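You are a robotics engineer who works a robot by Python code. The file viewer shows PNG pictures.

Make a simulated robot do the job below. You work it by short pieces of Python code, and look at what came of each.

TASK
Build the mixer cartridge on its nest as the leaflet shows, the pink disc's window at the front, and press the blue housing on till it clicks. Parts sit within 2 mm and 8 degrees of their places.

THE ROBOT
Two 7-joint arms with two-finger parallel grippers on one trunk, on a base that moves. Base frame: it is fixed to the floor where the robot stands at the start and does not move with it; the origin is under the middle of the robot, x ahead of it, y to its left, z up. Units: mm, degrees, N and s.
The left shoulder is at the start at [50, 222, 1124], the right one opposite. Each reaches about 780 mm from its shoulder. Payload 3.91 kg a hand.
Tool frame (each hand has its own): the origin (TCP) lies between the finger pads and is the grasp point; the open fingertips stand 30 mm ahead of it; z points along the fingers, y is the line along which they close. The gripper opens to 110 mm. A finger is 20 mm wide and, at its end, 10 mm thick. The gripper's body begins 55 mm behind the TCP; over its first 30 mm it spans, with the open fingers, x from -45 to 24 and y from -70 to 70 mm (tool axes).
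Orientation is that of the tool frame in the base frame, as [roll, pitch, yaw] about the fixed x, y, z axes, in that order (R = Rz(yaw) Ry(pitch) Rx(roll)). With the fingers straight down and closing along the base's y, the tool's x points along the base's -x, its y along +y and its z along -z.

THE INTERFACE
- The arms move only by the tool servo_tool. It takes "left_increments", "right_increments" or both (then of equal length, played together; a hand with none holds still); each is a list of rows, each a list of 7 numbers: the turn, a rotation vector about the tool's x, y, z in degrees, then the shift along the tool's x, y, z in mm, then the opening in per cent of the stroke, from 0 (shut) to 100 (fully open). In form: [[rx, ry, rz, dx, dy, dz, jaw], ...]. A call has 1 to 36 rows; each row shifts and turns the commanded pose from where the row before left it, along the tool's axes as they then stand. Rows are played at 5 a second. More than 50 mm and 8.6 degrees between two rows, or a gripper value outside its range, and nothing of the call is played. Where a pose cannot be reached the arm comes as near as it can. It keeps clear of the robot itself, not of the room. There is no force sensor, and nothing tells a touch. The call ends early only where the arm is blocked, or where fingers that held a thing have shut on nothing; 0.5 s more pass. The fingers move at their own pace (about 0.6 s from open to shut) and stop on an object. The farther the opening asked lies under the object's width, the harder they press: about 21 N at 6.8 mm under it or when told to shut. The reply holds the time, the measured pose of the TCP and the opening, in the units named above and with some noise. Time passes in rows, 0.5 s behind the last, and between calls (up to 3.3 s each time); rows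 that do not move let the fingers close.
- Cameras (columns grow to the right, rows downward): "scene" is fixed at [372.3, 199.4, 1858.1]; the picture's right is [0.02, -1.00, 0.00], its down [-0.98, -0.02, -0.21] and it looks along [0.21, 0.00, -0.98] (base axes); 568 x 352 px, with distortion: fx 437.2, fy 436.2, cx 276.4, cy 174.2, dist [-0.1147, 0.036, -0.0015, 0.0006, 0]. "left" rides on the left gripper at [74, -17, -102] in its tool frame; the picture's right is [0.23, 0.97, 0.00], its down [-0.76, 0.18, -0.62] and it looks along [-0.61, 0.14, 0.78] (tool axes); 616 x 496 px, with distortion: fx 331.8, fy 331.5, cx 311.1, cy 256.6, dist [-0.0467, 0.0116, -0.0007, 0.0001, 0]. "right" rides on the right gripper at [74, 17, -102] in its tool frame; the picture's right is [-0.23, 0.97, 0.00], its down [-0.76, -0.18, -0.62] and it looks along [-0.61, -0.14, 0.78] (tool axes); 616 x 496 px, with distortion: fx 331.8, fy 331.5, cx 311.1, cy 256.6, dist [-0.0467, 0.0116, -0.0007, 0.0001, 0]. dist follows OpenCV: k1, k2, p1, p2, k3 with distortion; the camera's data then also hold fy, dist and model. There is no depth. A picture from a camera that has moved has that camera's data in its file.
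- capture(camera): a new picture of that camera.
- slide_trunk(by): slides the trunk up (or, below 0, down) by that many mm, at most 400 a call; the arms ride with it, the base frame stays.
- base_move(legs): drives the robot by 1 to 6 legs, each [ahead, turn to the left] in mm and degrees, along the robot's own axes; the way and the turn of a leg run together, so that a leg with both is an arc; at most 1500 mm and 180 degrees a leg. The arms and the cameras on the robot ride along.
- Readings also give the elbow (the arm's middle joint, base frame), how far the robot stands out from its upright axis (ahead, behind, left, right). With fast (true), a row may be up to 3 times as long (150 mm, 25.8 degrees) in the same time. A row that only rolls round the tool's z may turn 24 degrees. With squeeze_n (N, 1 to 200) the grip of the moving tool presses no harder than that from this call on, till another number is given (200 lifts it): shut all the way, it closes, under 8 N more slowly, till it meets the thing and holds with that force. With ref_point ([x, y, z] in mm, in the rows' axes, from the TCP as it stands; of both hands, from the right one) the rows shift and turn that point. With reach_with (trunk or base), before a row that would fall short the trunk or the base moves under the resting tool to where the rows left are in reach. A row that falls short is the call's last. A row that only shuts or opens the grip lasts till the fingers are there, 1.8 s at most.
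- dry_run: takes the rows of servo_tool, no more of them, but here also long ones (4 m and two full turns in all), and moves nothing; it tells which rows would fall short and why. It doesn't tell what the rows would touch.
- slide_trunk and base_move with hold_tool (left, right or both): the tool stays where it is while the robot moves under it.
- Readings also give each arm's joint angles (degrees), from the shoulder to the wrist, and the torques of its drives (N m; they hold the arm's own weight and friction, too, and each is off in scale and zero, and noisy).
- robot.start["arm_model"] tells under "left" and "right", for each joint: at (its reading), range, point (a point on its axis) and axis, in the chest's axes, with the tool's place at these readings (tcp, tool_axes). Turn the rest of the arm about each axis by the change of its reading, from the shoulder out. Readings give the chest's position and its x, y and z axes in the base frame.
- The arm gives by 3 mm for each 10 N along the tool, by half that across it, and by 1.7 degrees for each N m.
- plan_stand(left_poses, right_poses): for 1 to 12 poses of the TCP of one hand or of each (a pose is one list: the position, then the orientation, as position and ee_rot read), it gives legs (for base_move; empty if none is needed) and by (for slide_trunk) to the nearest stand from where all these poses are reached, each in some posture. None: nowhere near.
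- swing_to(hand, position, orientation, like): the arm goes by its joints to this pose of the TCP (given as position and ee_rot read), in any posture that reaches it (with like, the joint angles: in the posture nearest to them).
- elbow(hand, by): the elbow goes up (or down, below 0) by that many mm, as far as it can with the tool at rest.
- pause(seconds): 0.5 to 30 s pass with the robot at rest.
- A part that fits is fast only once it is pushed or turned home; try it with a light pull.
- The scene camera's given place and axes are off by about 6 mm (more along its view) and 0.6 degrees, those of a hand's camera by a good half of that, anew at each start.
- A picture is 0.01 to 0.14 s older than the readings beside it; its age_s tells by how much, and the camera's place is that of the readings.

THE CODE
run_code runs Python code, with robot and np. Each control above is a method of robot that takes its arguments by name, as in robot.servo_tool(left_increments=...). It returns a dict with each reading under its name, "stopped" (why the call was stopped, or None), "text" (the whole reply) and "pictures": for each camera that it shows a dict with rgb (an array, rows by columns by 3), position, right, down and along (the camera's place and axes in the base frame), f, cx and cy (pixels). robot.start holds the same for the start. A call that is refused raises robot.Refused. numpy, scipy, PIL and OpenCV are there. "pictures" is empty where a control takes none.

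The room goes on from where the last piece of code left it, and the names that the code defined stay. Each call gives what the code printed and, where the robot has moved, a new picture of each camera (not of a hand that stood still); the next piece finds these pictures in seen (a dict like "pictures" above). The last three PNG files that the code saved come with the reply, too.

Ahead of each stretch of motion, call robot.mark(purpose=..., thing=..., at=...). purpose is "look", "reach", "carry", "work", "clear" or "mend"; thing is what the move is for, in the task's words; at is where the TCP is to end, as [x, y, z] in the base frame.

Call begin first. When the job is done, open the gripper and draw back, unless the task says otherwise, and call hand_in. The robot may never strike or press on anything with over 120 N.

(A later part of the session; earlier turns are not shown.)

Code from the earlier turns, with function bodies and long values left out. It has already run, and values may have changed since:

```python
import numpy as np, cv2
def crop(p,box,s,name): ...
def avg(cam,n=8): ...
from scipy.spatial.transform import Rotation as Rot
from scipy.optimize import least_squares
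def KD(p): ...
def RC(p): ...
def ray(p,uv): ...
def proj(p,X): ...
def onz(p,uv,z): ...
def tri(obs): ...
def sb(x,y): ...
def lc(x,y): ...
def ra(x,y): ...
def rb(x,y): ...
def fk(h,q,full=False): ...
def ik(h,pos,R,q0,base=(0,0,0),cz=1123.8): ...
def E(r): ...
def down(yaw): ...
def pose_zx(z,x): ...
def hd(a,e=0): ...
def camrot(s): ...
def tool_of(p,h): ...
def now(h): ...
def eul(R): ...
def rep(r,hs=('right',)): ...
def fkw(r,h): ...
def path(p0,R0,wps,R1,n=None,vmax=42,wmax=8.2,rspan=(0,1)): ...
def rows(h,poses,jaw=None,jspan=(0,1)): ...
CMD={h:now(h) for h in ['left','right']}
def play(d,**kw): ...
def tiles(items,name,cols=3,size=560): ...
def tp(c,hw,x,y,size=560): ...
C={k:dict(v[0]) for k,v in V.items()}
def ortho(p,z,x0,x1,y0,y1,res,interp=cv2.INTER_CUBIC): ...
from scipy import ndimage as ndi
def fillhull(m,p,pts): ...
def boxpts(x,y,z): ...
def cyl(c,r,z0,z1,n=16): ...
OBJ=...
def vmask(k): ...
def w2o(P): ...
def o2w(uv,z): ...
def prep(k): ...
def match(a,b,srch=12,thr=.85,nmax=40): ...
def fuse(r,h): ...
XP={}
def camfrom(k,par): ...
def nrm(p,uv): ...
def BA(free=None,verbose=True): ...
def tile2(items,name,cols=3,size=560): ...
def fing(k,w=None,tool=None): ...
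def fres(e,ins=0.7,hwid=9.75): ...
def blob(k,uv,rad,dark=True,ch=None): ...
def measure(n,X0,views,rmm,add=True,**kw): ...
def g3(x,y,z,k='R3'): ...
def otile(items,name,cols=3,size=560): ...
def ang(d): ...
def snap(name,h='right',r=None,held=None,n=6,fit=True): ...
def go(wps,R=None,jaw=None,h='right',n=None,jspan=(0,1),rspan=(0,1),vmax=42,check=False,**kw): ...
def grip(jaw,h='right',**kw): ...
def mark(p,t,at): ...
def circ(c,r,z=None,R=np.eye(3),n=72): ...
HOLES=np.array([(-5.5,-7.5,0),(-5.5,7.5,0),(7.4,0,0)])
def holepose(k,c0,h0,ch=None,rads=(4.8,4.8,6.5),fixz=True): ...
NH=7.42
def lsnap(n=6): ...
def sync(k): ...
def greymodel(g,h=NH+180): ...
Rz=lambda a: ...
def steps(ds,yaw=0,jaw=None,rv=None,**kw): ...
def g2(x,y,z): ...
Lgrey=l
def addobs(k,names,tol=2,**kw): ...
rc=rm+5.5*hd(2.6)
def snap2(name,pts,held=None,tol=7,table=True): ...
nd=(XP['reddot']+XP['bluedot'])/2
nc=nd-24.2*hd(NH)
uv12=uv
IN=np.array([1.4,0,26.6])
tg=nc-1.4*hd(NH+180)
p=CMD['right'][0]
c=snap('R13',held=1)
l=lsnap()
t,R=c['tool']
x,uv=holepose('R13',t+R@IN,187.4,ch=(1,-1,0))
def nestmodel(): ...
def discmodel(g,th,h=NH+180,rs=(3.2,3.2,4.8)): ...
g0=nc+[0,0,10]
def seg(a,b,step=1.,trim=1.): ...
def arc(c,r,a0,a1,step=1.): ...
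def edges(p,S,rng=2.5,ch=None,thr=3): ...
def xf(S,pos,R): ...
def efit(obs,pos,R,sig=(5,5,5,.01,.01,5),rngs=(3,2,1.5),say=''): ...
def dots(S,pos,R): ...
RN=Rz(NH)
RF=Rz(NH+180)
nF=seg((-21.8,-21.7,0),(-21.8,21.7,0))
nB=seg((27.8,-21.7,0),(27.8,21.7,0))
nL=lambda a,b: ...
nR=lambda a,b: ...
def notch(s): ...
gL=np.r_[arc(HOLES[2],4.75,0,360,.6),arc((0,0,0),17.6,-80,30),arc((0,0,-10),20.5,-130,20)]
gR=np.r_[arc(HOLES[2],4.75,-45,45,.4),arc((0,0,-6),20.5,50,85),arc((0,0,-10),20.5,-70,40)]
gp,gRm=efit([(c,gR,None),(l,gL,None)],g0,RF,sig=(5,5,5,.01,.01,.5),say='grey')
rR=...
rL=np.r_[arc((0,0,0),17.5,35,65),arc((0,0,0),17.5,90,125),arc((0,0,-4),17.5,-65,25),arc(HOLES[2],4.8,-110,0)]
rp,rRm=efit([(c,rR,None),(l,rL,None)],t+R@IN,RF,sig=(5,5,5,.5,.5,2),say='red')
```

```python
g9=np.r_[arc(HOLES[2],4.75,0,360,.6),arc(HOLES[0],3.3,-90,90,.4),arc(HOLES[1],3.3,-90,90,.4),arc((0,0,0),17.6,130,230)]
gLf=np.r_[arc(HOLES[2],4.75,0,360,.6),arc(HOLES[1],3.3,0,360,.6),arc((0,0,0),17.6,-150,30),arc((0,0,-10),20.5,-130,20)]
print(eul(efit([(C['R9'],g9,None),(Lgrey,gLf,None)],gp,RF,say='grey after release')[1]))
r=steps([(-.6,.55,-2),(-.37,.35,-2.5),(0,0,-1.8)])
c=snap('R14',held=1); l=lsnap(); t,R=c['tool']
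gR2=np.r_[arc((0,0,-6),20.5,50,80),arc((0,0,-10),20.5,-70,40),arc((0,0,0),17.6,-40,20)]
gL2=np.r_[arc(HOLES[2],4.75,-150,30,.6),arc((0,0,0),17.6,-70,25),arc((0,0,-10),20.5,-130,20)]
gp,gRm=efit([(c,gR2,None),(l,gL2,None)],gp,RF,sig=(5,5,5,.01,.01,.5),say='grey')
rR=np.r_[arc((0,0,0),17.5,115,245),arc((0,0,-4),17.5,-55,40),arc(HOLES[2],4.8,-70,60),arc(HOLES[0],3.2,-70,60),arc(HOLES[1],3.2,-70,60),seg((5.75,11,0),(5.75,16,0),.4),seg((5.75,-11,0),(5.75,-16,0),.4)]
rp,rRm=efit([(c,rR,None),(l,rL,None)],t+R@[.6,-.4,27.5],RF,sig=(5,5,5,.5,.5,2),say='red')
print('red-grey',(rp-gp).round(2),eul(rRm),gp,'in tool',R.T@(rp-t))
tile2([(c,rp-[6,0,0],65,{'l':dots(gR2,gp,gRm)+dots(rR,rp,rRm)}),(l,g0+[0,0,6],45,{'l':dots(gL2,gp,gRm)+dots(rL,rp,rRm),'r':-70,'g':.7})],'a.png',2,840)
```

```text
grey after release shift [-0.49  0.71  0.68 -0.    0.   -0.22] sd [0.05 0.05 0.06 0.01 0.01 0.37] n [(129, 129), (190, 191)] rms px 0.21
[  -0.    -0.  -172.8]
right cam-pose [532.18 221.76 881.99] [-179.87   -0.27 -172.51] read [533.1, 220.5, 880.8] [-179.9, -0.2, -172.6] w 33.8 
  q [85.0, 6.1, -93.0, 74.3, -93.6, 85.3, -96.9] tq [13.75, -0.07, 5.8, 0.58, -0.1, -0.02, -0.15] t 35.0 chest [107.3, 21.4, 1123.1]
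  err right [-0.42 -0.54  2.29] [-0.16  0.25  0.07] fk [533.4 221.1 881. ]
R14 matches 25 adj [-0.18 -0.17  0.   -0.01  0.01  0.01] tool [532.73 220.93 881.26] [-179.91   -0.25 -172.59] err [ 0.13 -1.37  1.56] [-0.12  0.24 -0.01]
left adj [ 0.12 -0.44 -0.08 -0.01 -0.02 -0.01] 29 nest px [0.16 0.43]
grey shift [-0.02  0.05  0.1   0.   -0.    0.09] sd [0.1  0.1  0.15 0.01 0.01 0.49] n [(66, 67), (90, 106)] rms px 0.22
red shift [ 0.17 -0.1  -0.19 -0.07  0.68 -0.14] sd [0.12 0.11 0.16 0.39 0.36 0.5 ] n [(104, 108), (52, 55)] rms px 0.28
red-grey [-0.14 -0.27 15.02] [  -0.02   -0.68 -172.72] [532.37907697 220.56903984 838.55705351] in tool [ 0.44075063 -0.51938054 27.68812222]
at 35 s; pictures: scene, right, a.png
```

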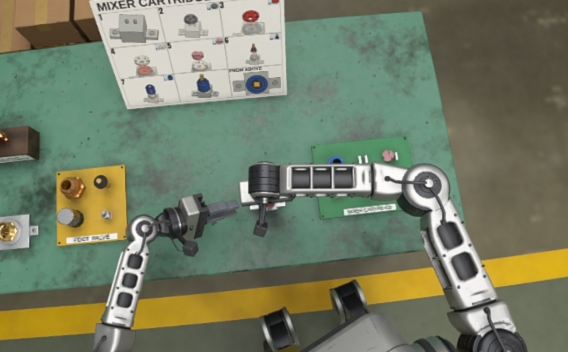

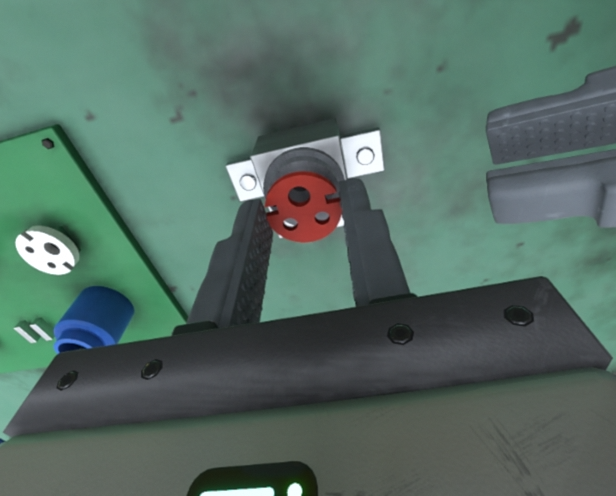

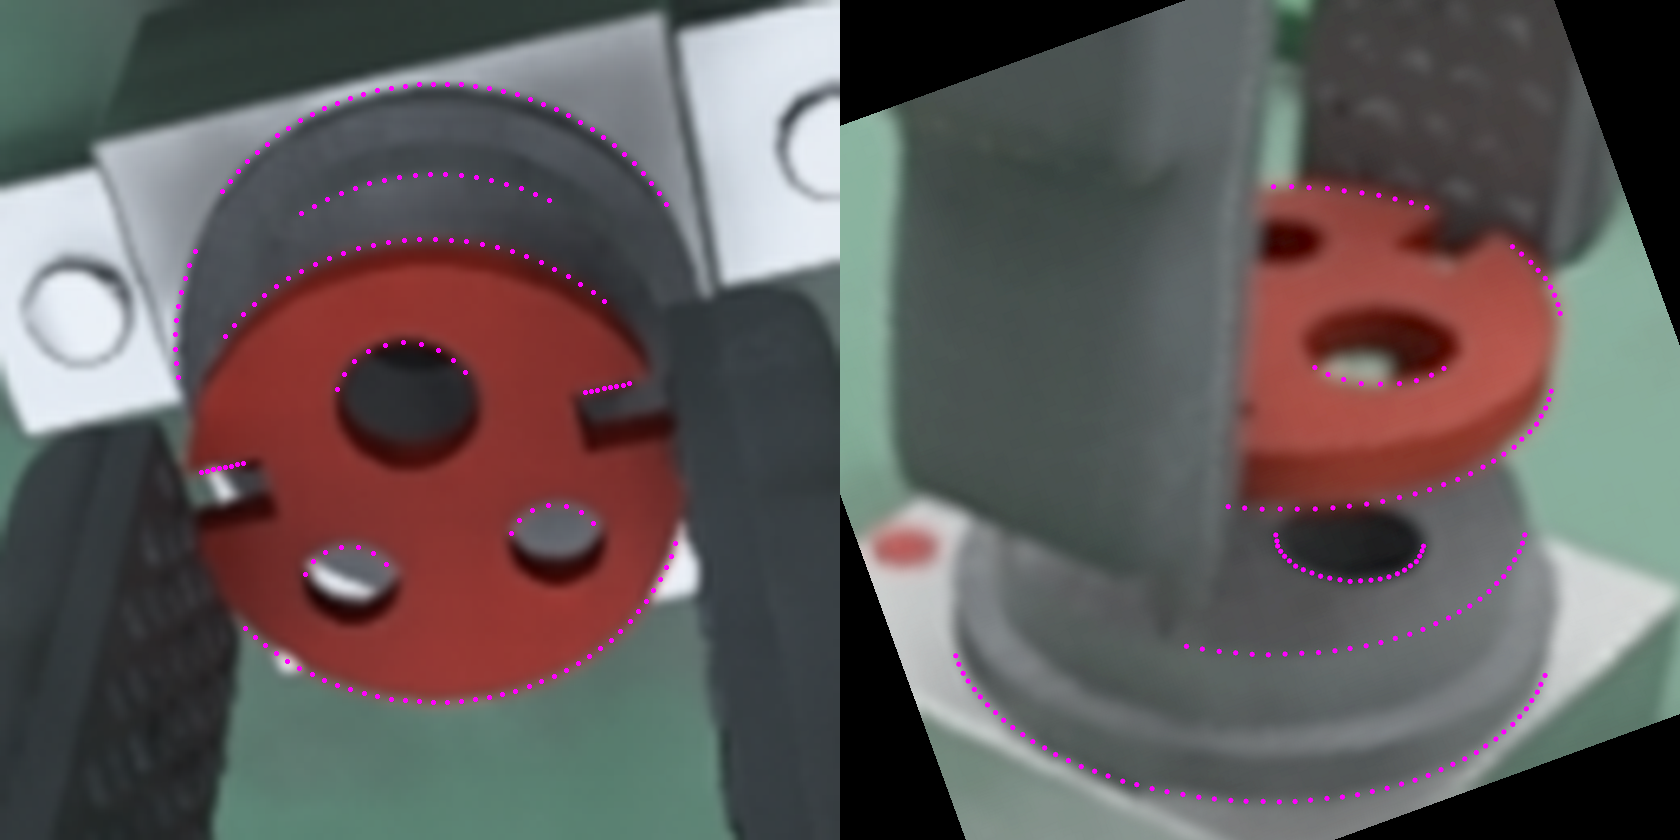

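```python
r=steps([(.15,.3,-1.2),(0,0,-1.6),(0,0,-1.8),(0,0,-2.2),(0,0,-2.2),(0,0,-1.3),(0,0,-.9)])
c=snap('R15',held=1); l=lsnap(); t,R=c['tool']
gR3=np.r_[arc((0,0,-10),20.5,-55,40)]
gL3=np.r_[arc((0,0,-10),20.5,-120,20),arc((0,0,-6),20.5,-50,20)]
gp,gRm=efit([(c,gR3,None),(l,gL3,None)],gp,RF,sig=(5,5,5,.01,.01,.5),say='grey')
rp,rRm=efit([(c,rR,None),(l,rL,None)],t+R@[.6,-.4,27.5],RF,sig=(5,5,5,1,1,2),say='red')
print('red-grey',(rp-gp).round(2),eul(rRm),gp,'in tool',R.T@(rp-t))
tile2([(c,rp-[3,0,0],65),(l,g0+[0,0,3],45,{'r':-70,'g':.7})],'a.png',2,840)
```

```text
right cam-pose [532.63 223.02 869.7 ] [ 179.96   -0.22 -172.55] read [533.7, 222.0, 870.3] [-179.9, -0.2, -172.6] w 33.8 
  q [84.0, 5.7, -93.7, 73.6, -94.3, 84.2, -97.2] tq [13.64, -0.99, 5.67, 0.6, -0.06, -0.06, -0.08] t 36.7 chest [107.2, 21.4, 1123.1]
  err right [-0.13  0.43  1.2 ] [0.01 0.22 0.03] fk [533.  222.4 870. ]
R15 matches 32 adj [-0.23 -0.67  0.13 -0.06  0.02 -0.  ] tool [532.87 221.79 870.15] [-179.93   -0.24 -172.57] err [ 0.11 -0.81  1.65] [-0.1   0.23  0.01]
left adj [ 0.14 -0.45 -0.05 -0.01 -0.02 -0.02] 27 nest px [0.19 0.43]
grey shift [ 0.09  0.45  0.05 -0.    0.   -0.  ] sd [0.11 0.14 0.19 0.01 0.01 0.5 ] n [(33, 33), (70, 75)] rms px 0.19
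red shift [ 0.12  0.02 -0.08 -0.16  1.58  0.08] sd [0.13 0.11 0.18 0.56 0.45 0.48] n [(104, 108), (54, 55)] rms px 0.26
red-grey [-0.13  0.27  3.97] [  -0.04   -1.59 -172.5 ] [532.46707466 221.02367416 838.60542403] in tool [ 0.47499939 -0.3918449  27.57447462]
at 37 s; pictures: scene, right, a.png
```

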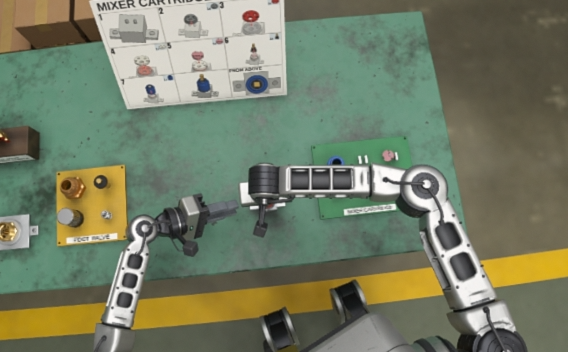

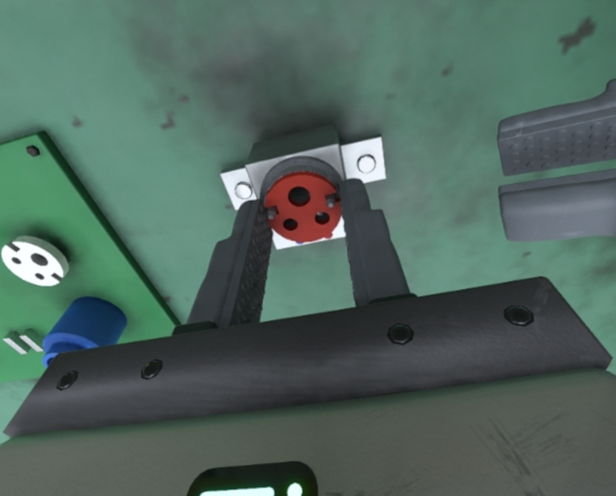

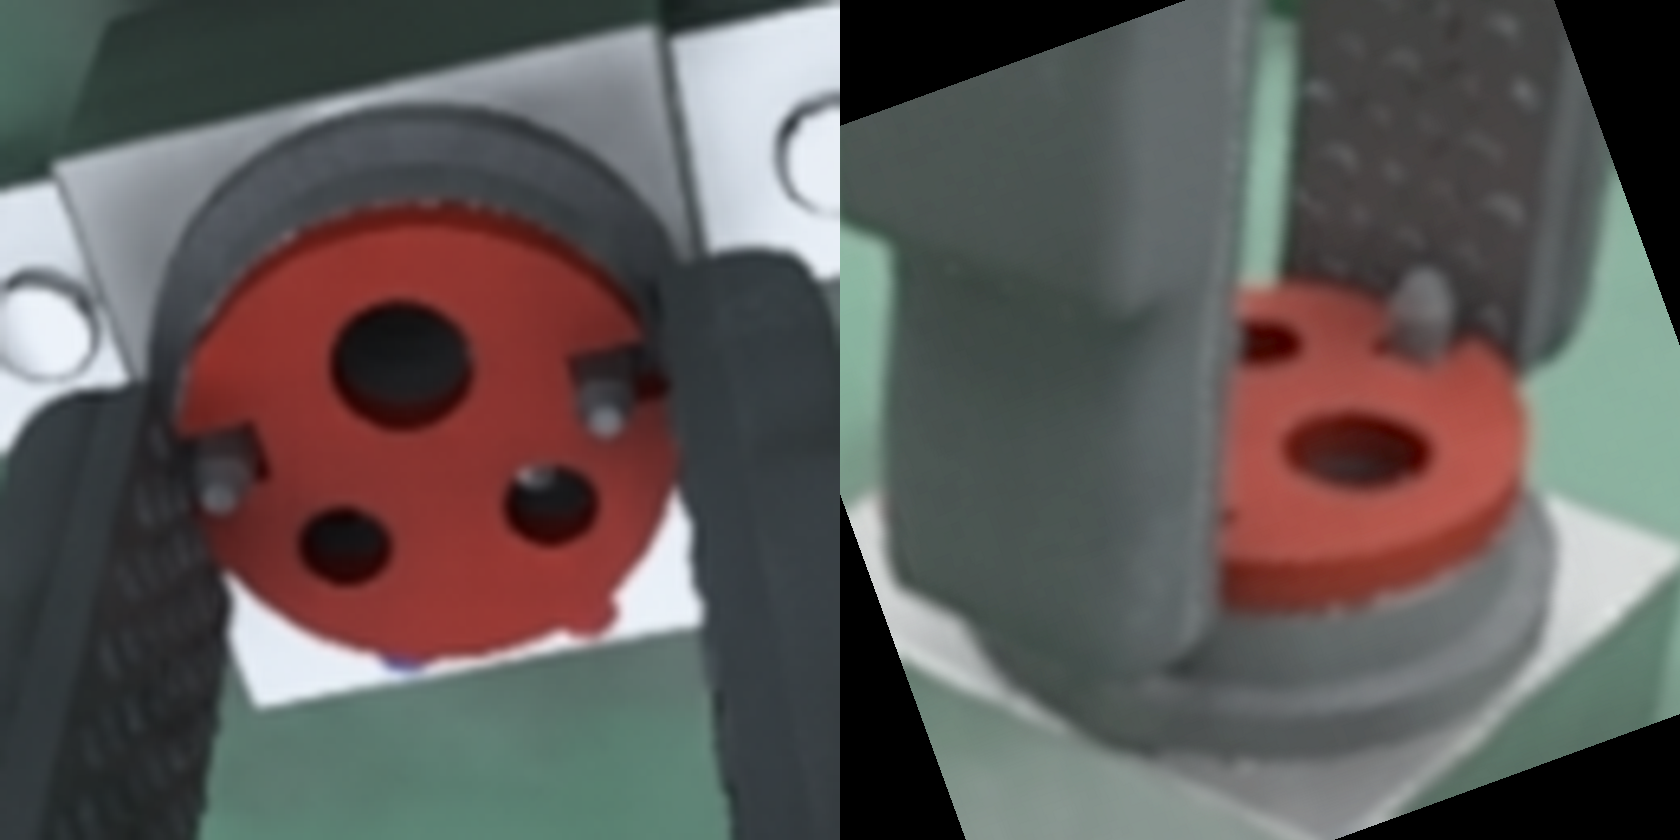

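```python
GP=gp.copy()
wtop=np.r_[arc((0,0,0),17.5,90,270),arc((0,0,0),17.5,-68,68),arc(HOLES[2],4.8,0,360),notch(1),notch(-1)]
wp,wR=efit([(C[k],wtop,None) for k in ['R1','R2','L3','R13','R14']],[564.15,52,821.2],Rz(117),sig=(5,5,5,1,1,5),say='white'); print(wp,eul(wR))
b0=tri([(C['R1'],tp((314,226),28,1412,948)),(C['L3'],np.array([652/3-.5,167/3-.5])),(C['L0'],lc(420,596))]); print(b0); bc=b0[0]
bm=lambda c:[circ(c,10.3),circ(c,14),circ(c,14,c[2]-8),circ(c,18.5,c[2]-8),circ(c,20.5,c[2]-10),circ(c,20.5,807.2)]
tile2([(C[k],bc-[0,0,22],hw,{'l':bm(bc),'g':.7}) for k,hw in [('L3',36),('R13',50),('R1',26),('R12',65),('L1',30)]]+[(C['R13'],wp,40,{'l':discmodel(wp,6,eul(wR)[2])})],'a.png')
```

```text
white shift [ 0.14  0.25  0.39  0.39 -0.03  0.51] sd [0.05 0.05 0.05 0.21 0.24 0.32] n [(167, 167), (164, 167), (155, 167), (167, 167), (167, 167)] rms px 0.21
[564.29276743  52.24798106 821.59012602] [ -0.21  -0.33 117.51]
(array([625.2,  55.9, 850.8]), [array([-0.2, -0.7]), array([-0.5,  0.3]), array([0.1, 0.2])])
at 37 s; pictures: a.png
```

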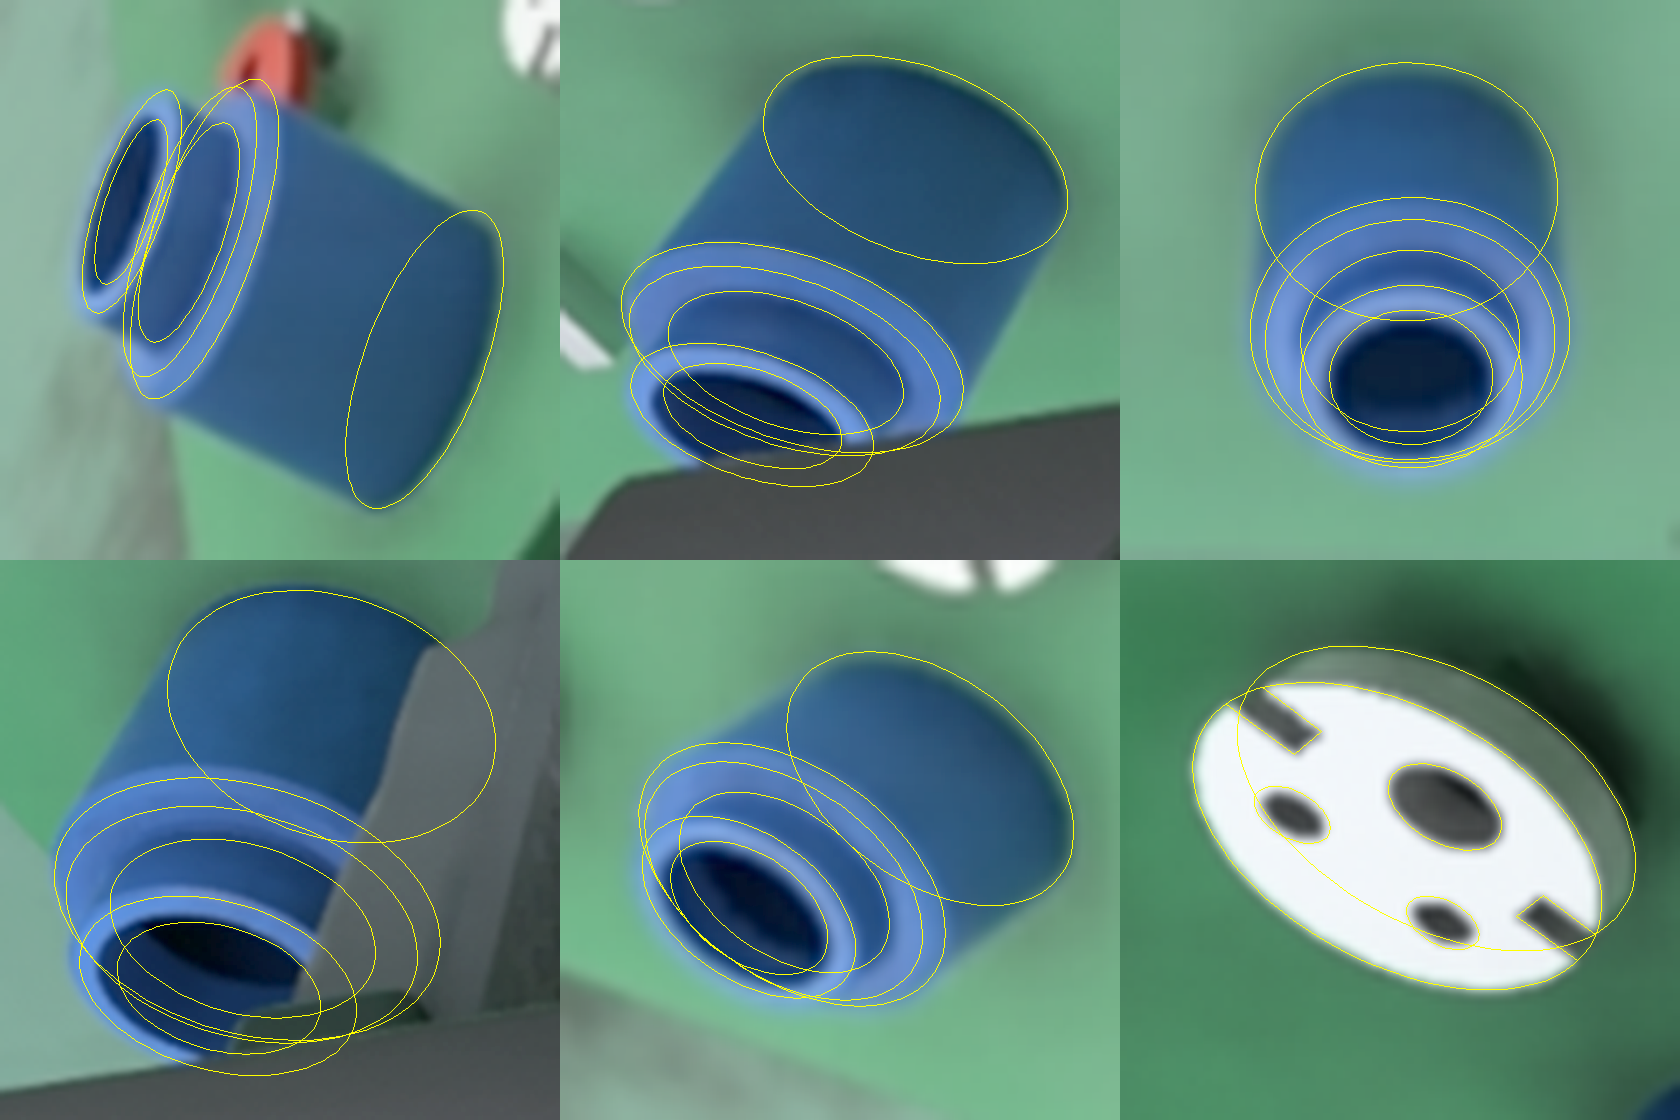

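```python
p=CMD['right'][0]
mark('clear','red seal on the grey base',[p[0],p[1],p[2]])
r=grip(40)
sync('R15'); p=CMD['right'][0]
mark('reach','white disc',[564.3,52.2,846])
r=go([(p[0],p[1],896),(552,120,915),(563.8,54,895),(564.3,52.2,857)],down(117.5),check=True,rspan=(.15,.9))
OBJ['blue']=cyl((626.5,56.5),24,805,857);OBJ['white']=cyl((564,52),22,805,823)
c=snap2('R16',['scrFL']); l=lsnap(); Lred=l
t,R=c['tool']
wp2,wR2=efit([(c,wtop,None)],wp,wR,sig=(5,5,5,.1,.1,5),say='white'); print(wp2,eul(wR2),R.T@(wp2-t))
tile2([(c,wp,65,{'l':dots(wtop,wp2,wR2)}),(l,g0+[0,0,3],40,{'r':-70,'g':.7})],'a.png',2,840)
```

```text
right cam-pose [532.52 223.13 869.5 ] [ 179.96   -0.23 -172.54] read [533.7, 222.1, 870.1] [-179.9, -0.2, -172.6] w 44.0 
  q [83.9, 5.7, -93.7, 73.6, -94.3, 84.2, -97.2] tq [13.92, -0.99, 5.66, 0.57, -0.03, 0.03, -0.09] t 37.3 chest [107.2, 21.4, 1123.1]
  err right [-0.23  0.53  1.  ] [0.01 0.23 0.04] fk [532.5 222.2 869.3]
right cam-pose [564.5   52.21 854.72] [-179.92   -0.24  117.26] read [565.9, 51.9, 854.9] [-179.8, -0.2, 117.4] w 44.0 
  q [81.9, 38.1, -94.5, 101.3, -97.9, 81.9, -31.3] tq [12.05, 0.42, 5.67, 0.82, -0.09, -0.05, -0.16] t 40.3 chest [106.5, 21.9, 1124.1]
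  err right [ 0.2   0.01 -2.28] [ 0.17  0.18 -0.24] fk [563.7  53.  854.9]
scrFL [1.23 1.12]; 
scrFL [0.02 0.01]; 
R16 adj [-0.38  0.35  0.51 -0.05 -0.03 -0.03] tool [564.32  52.7  855.33] [-179.85   -0.16  117.27] err [ 0.02  0.5  -1.67] [ 0.07  0.21 -0.23]
left adj [ 0.11 -0.36 -0.08 -0.01 -0.02 -0.02] 35 nest px [0.14 0.35]
white shift [ 0.13 -0.7  -1.26 -0.01  0.   -0.02] sd [0.06 0.19 0.34 0.1  0.1  0.31] n [(167, 167)] rms px 0.13
[564.42548602  51.54869883 820.33311612] [ -0.2   -0.33 117.49] [-1.16773426 -0.34376945 34.99893637]
at 40 s; pictures: scene, right, a.png
```

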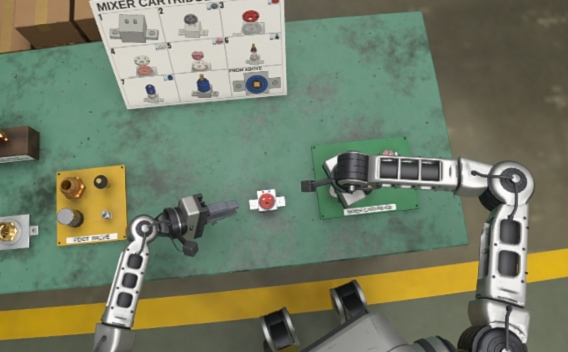

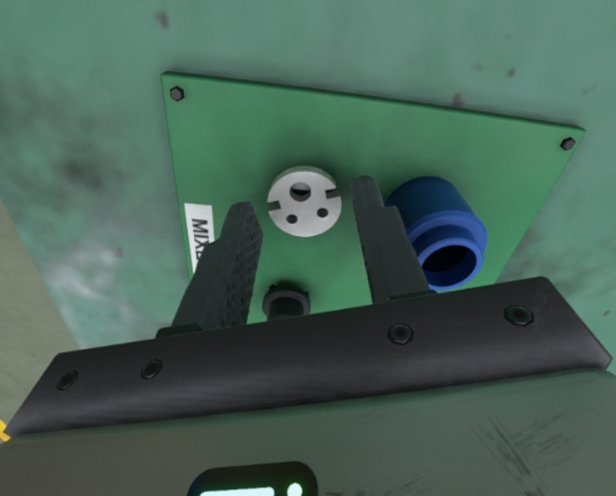

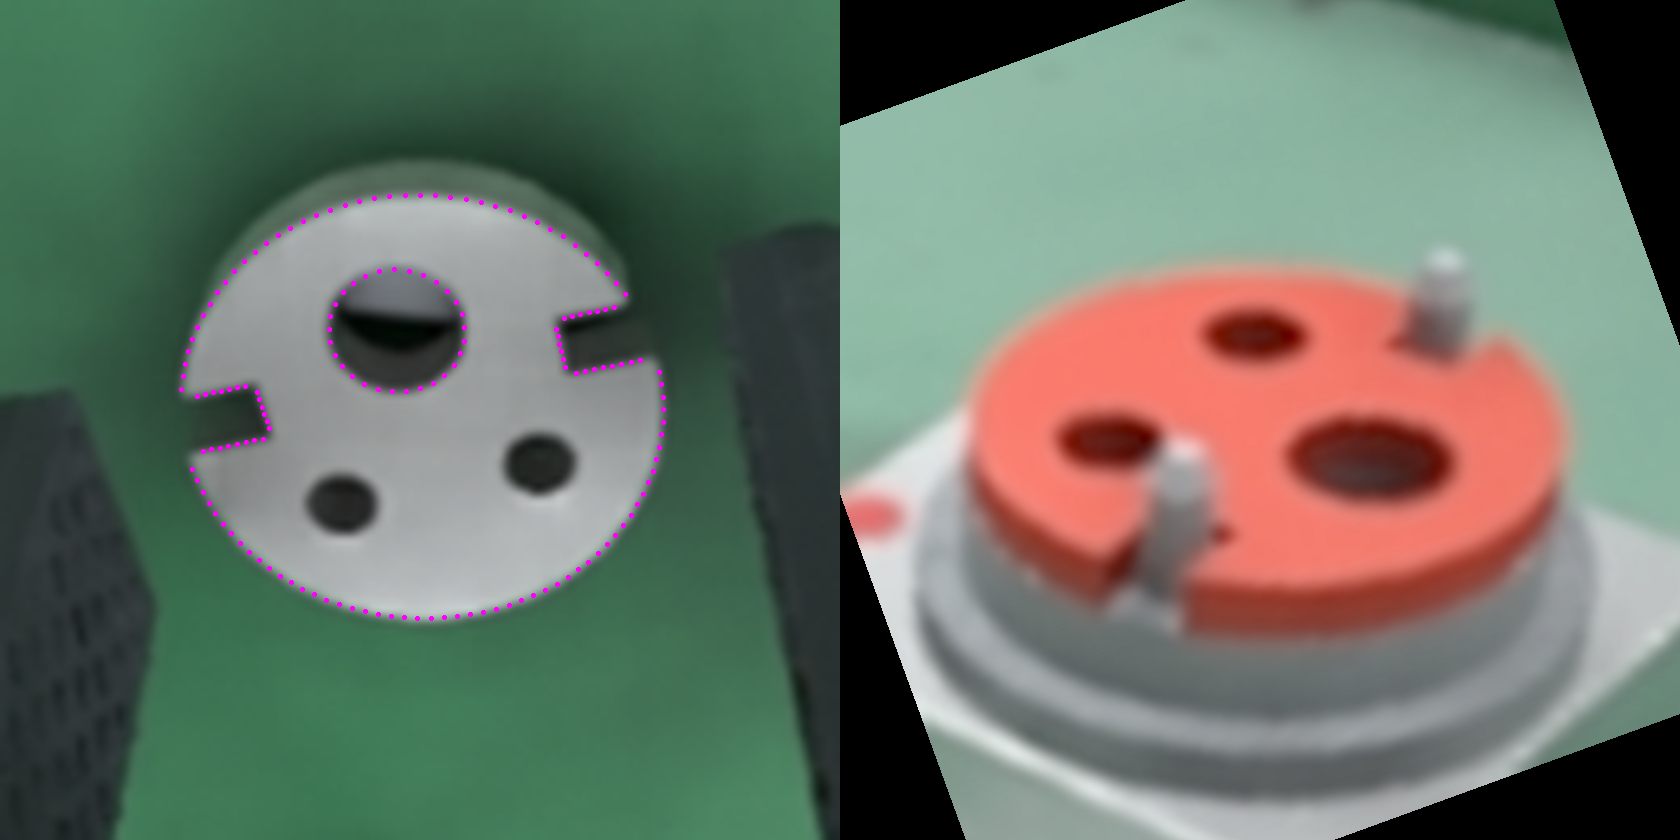

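```python
addobs('R16',['scrBL'],tol=3); BA(['R16'],False); print(C['R16']['tool'][0])
r=steps([(0.05,-.5,-3),(0,-.2,-4),(0,0,-2)],yaw=.2)
c=snap2('R17',['scrFL','scrBL']); t,R=c['tool']
wp2,wR2=efit([(c,wtop,None)],[564.3,52,821.1],wR,sig=(5,5,.2,.1,.1,5),say='white'); q=R.T@(wp2-t); print(wp2,eul(wR2),q)
if 24<q[2]<26.7 and abs(q[1])<1.2:
    r=grip(0,squeeze_n=12)
    c=snap2('R18',['scrFL','scrBL'],held=2); t,R=c['tool']
    wp2,wR2=efit([(c,wtop,None)],wp2,wR,sig=(5,5,.2,1,1,5),say='white'); IN=R.T@(wp2-t); print(wp2,eul(wR2),IN,eul(R))
tile2([(c,wp,65,{'l':dots(wtop,wp2,wR2)}),(C['R16'],(287,300),35,{'g':.5})],'a.png',2,840)
```

```text
scrBL [0.12 0.71]; 
[564.32091891  52.78572991 855.25749444]
right cam-pose [565.57  51.51 848.21] [-179.95   -0.23  117.82] read [564.4, 52.7, 846.5] [180.0, -0.1, 117.7] w 44.0 
  q [81.1, 38.1, -94.9, 101.0, -98.8, 81.0, -32.0] tq [12.05, 0.26, 5.56, 1.14, -0.1, -0.01, -0.17] t 41.2 chest [106.6, 21.9, 1124.1]
  err right [1.22 0.01 0.21] [0.18 0.15 0.12] fk [564.3  52.4 847.2]
scrFL [ 0.08 -0.91]; scrBL [ 1.75 -0.09]; 
scrFL [-0.08 -0.  ]; scrBL [0.1  0.06]; 
R17 adj [-0.15 -0.41 -0.37 -0.03  0.04  0.04] tool [564.61  51.78 846.92] [-179.93   -0.18  117.83] err [ 0.26  0.28 -1.08] [0.13 0.15 0.13]
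white shift [-0.07  0.01 -0.2   0.03  0.01  0.05] sd [0.06 0.11 0.17 0.1  0.1  0.3 ] n [(167, 167)] rms px 0.16
[564.23487248  52.00826637 820.89710257] [ -0.22  -0.36 117.56] [ 0.29665802 -0.19027048 26.02518509]
right cam-pose [565.58  51.42 848.11] [-179.96   -0.24  117.83] read [564.4, 52.6, 846.4] [180.0, -0.1, 117.7] w 33.8 
  q [81.1, 38.1, -94.9, 101.0, -98.8, 81.0, -32.0] tq [12.29, 0.16, 5.78, 0.69, -0.07, 0.02, -0.07] t 42.2 chest [106.5, 21.9, 1124.1]
  err right [ 1.23 -0.08  0.11] [0.19 0.15 0.13] fk [564.2  52.4 847.2]
scrFL [ 0.05 -1.25]; scrBL [ 1.9  -0.28]; 
scrFL [-0.08  0.01]; scrBL [0.1  0.09]; 
R18 adj [-0.12 -0.51 -0.26 -0.09  0.03  0.06] tool [564.62  51.61 846.96] [-179.91   -0.13  117.85] err [ 0.27  0.11 -1.04] [0.07 0.14 0.15]
white shift [ 0.09 -0.14 -0.08  0.16  0.14 -0.  ] sd [0.06 0.12 0.19 0.39 0.51 0.39] n [(165, 167)] rms px 0.18
[564.32139798  51.87233819 820.81266756] [ -0.16  -0.54 117.51] [ 0.31019931 -0.1009965  26.15272523] [-179.91   -0.13  117.85]
at 42 s; pictures: scene, right, a.png
```

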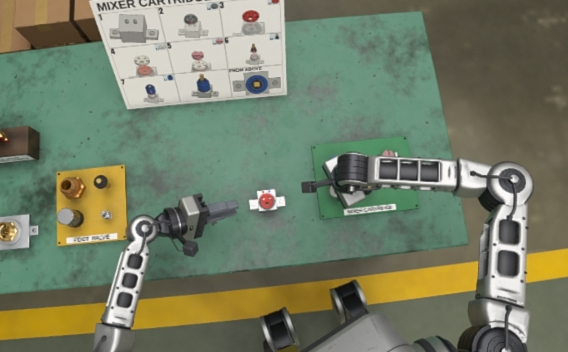

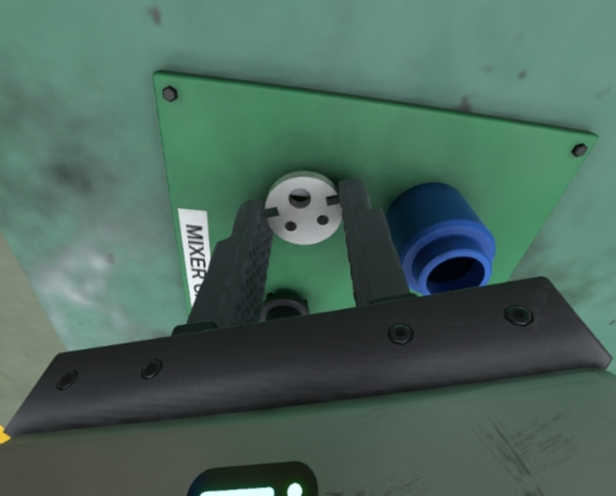

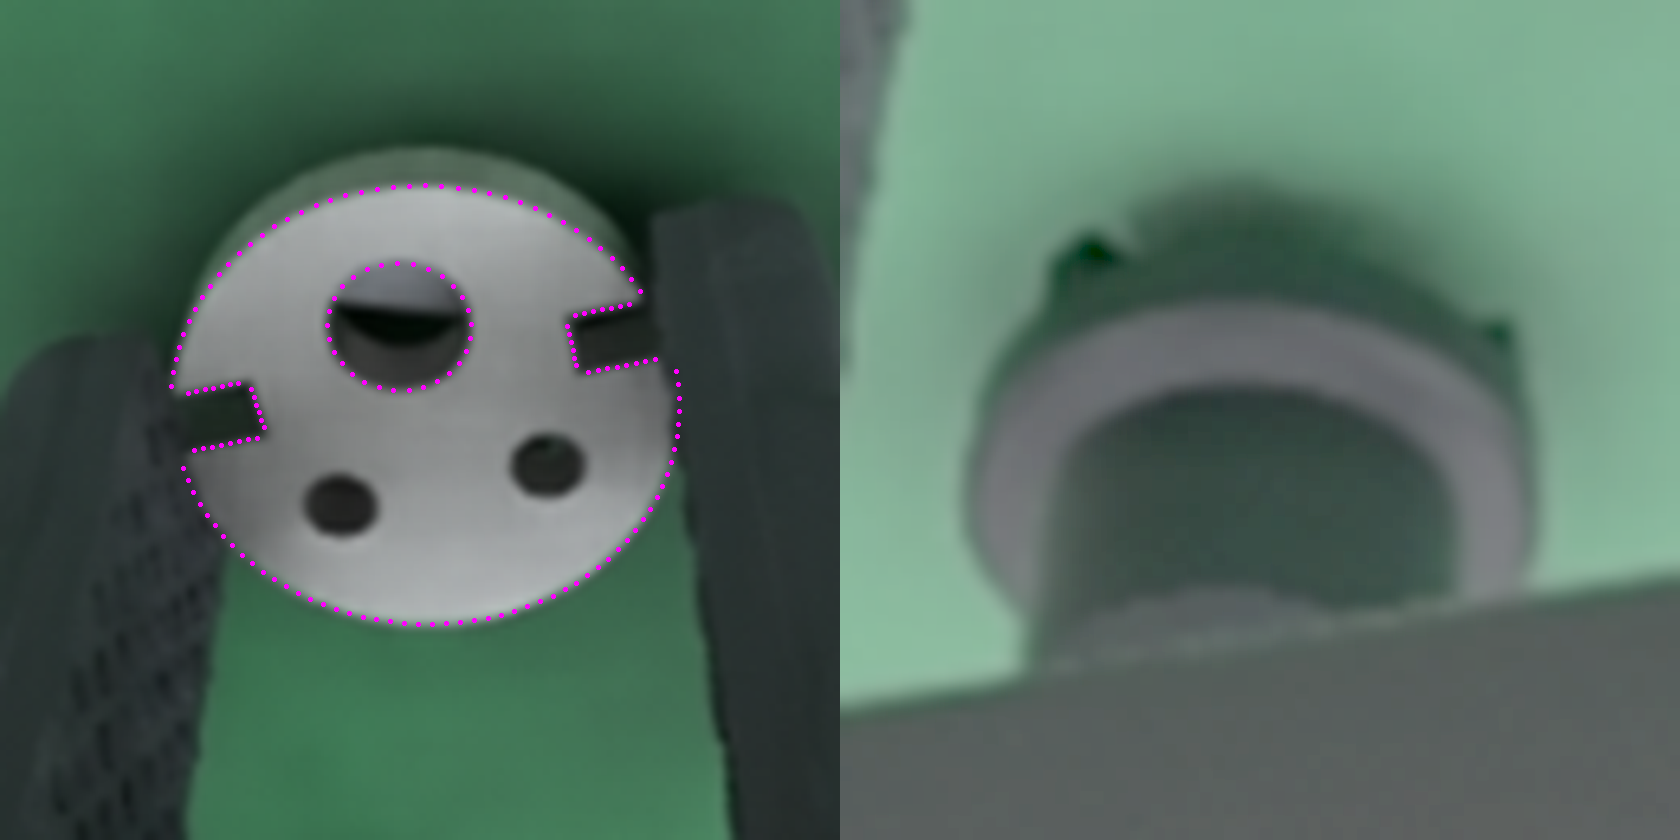

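```python
sync('R18'); p=CMD['right'][0]
tg=np.array([532.3,221.1,885.3])
mark('carry','white disc onto the red seal',[tg[0],tg[1],875])
r=go([(p[0],p[1],885),(548,135,915),(tg[0]+.5,tg[1]-3,902),tg],down(187.6),check=True,rspan=(.2,.9))
OBJ['white']=cyl((564,52),16,805,816)
c=snap('R19',held=3); l=lsnap(); t,R=c['tool']
sR=np.r_[arc((0,0,-10),20.5,-70,40),arc((0,0,-6),20.5,50,80),arc((0,0,0),17.5,-50,35)]
sL=np.r_[arc((0,0,-10),20.5,-130,20),arc((0,0,0),17.5,-60,25),arc((0,0,-6),20.5,-50,20)]
gp,gRm=efit([(c,sR,None),(l,sL,None)],GP,RF,sig=(5,5,5,.01,.01,.01),say='stack')
wRr=np.r_[arc((0,0,0),17.5,110,250),arc((0,0,0),17.5,-62,62),arc(HOLES[2],4.8,0,360),notch(1),notch(-1)]
wL=np.r_[arc((0,0,0),17.5,-60,65),arc((0,0,0),17.5,90,125),arc((0,0,-6),17.5,-60,25),arc(HOLES[2],4.8,0,360)]
rp,rRm=efit([(c,wRr,None),(l,wL,None)],t+R@(IN+[-.4,-.2,.6]),RF,sig=(5,5,5,1,1,2),say='white')
print('white-grey',(rp-gp).round(2),eul(rRm),gp,'in tool',R.T@(rp-t))
tile2([(c,rp-[6,0,0],65,{'l':dots(sR,gp,gRm)+dots(wRr,rp,rRm)}),(l,g0+[0,0,8],45,{'l':dots(sL,gp,gRm)+dots(wL,rp,rRm),'r':-70,'g':.7})],'a.png',2,840)
```

```text
right cam-pose [532.36 221.91 884.28] [ 179.81    0.03 -172.35] read [533.1, 221.6, 886.2] [179.9, 0.1, -172.3] w 33.8 
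  q [85.8, 6.2, -93.5, 74.7, -93.0, 84.9, -96.9] tq [13.99, -1.23, 5.45, 0.45, -0.08, -0.06, -0.06] t 45.3 chest [106.6, 21.9, 1124.2]
  err right [ 0.06  0.81 -1.02] [ 0.2  -0.    0.05] fk [532.7 222.  885.4]
R19 matches 35 adj [ 0.2  -0.51  0.25 -0.03  0.    0.01] tool [532.91 221.31 885.56] [ 179.87    0.04 -172.33] err [0.61 0.21 0.26] [ 0.13 -0.02  0.07]
left adj [ 0.12 -0.38 -0.12 -0.01 -0.02  0.03] 28 nest px [0.15 0.23]
stack shift [-0.13  0.19  0.15 -0.   -0.   -0.  ] sd [0.09 0.1  0.15 0.01 0.01 0.01] n [(74, 74), (100, 103)] rms px 0.19
white shift [-0.22  0.12  0.27  0.1   0.27 -0.15] sd [0.07 0.06 0.1  0.37 0.29 0.36] n [(147, 151), (103, 103)] rms px 0.16
white-grey [ 0.5  -0.   20.32] [  -0.13   -0.25 -172.73] [532.33695397 221.20902608 838.75870716] in tool [ 0.11345536 -0.15533192 26.48109891]
at 45 s; pictures: scene, right, a.png
```

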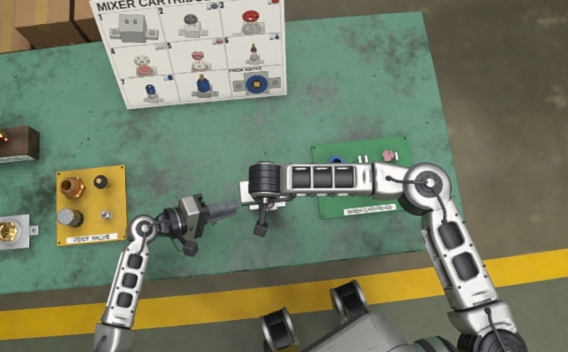

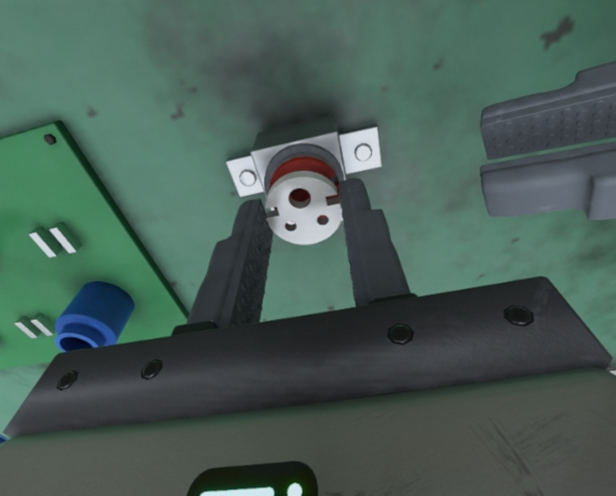

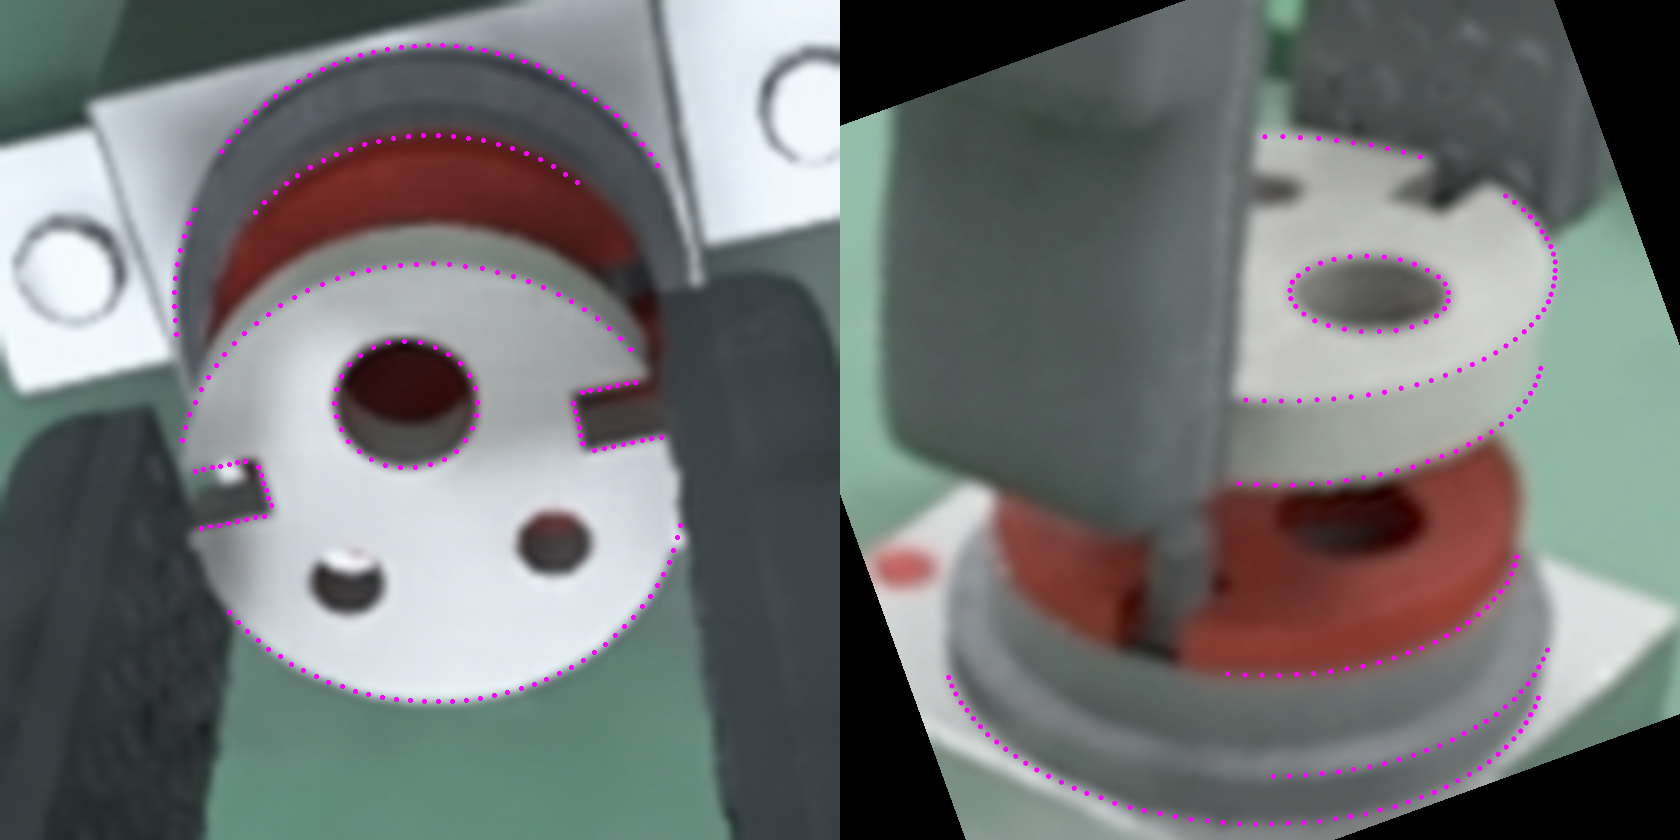

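```python
r=steps([(-.45,-.15,-2),(0,0,-2.2),(0,0,-1.8),(0,0,-1.8),(0,0,-1.7),(0,0,-1.1)])
c=snap('R20',held=3); l=lsnap(); t,R=c['tool']
sR2=np.r_[arc((0,0,-10),20.5,-55,40),arc((0,0,0),17.5,-45,30)]
gp,gRm=efit([(c,sR2,None),(l,sL,None)],gp,RF,sig=(5,5,5,.01,.01,.01),say='stack')
rp,rRm=efit([(c,wRr,None),(l,wL,None)],t+R@[.1,-.15,26.5],RF,sig=(5,5,5,1,1,2),say='white')
print('white-grey',(rp-gp).round(2),eul(rRm),gp,'in tool',R.T@(rp-t))
tile2([(c,rp-[3,0,0],65),(l,g0+[0,0,5],45,{'r':-70,'g':.7})],'a.png',2,840)
tile2([(C[k],np.array([655,-76,818.]),hw) for k,hw in [('R11',55),('R10',55),('R2',28),('R3',36),('L3',22),('R1',20)]],'b.png')
for k in ['R11','R10','R2','R3','L3','R1']: print(k,np.round(proj(C[k],np.array([655,-76,818.]))))
```

```text
right cam-pose [530.76 220.95 875.89] [ 179.85    0.25 -172.37] read [532.5, 219.7, 875.4] [179.8, 0.2, -172.3] w 33.8 
  q [84.9, 6.2, -94.2, 74.9, -93.9, 83.9, -96.5] tq [12.72, -1.33, 5.58, 1.22, 0.38, 0.0, -0.07] t 46.9 chest [106.7, 21.9, 1124.2]
  err right [-1.09 -0.    1.19] [ 0.18 -0.23  0.03] fk [531.5 221.4 875.4]
R20 matches 29 adj [ 0.29 -0.32  0.08 -0.02 -0.   -0.02] tool [531.87 220.38 875.63] [ 179.85    0.23 -172.39] err [ 0.02 -0.57  0.93] [ 0.18 -0.21  0.02]
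left adj [ 0.21 -0.47 -0.17 -0.01 -0.02  0.01] 29 nest px [0.17 0.28]
stack shift [-0.11 -0.59 -0.13 -0.    0.    0.  ] sd [0.1  0.14 0.17 0.01 0.01 0.01] n [(52, 55), (99, 103)] rms px 0.2
white shift [-0.11  0.    0.2   0.12  0.2  -0.22] sd [0.08 0.07 0.11 0.41 0.31 0.37] n [(145, 151), (103, 103)] rms px 0.18
white-grey [-0.46 -0.32 10.7 ] [  -0.15   -0.19 -172.8 ] [532.2286494  220.62247368 838.62940304] in tool [ 0.21247384 -0.13362646 26.29952089]
R11 [456. 178.]
R10 [446. 163.]
R2 [305. 225.]
R3 [376. 238.]
L3 [227.  15.]
R1 [222. 228.]
at 47 s; pictures: scene, right, a.png, b.png
```

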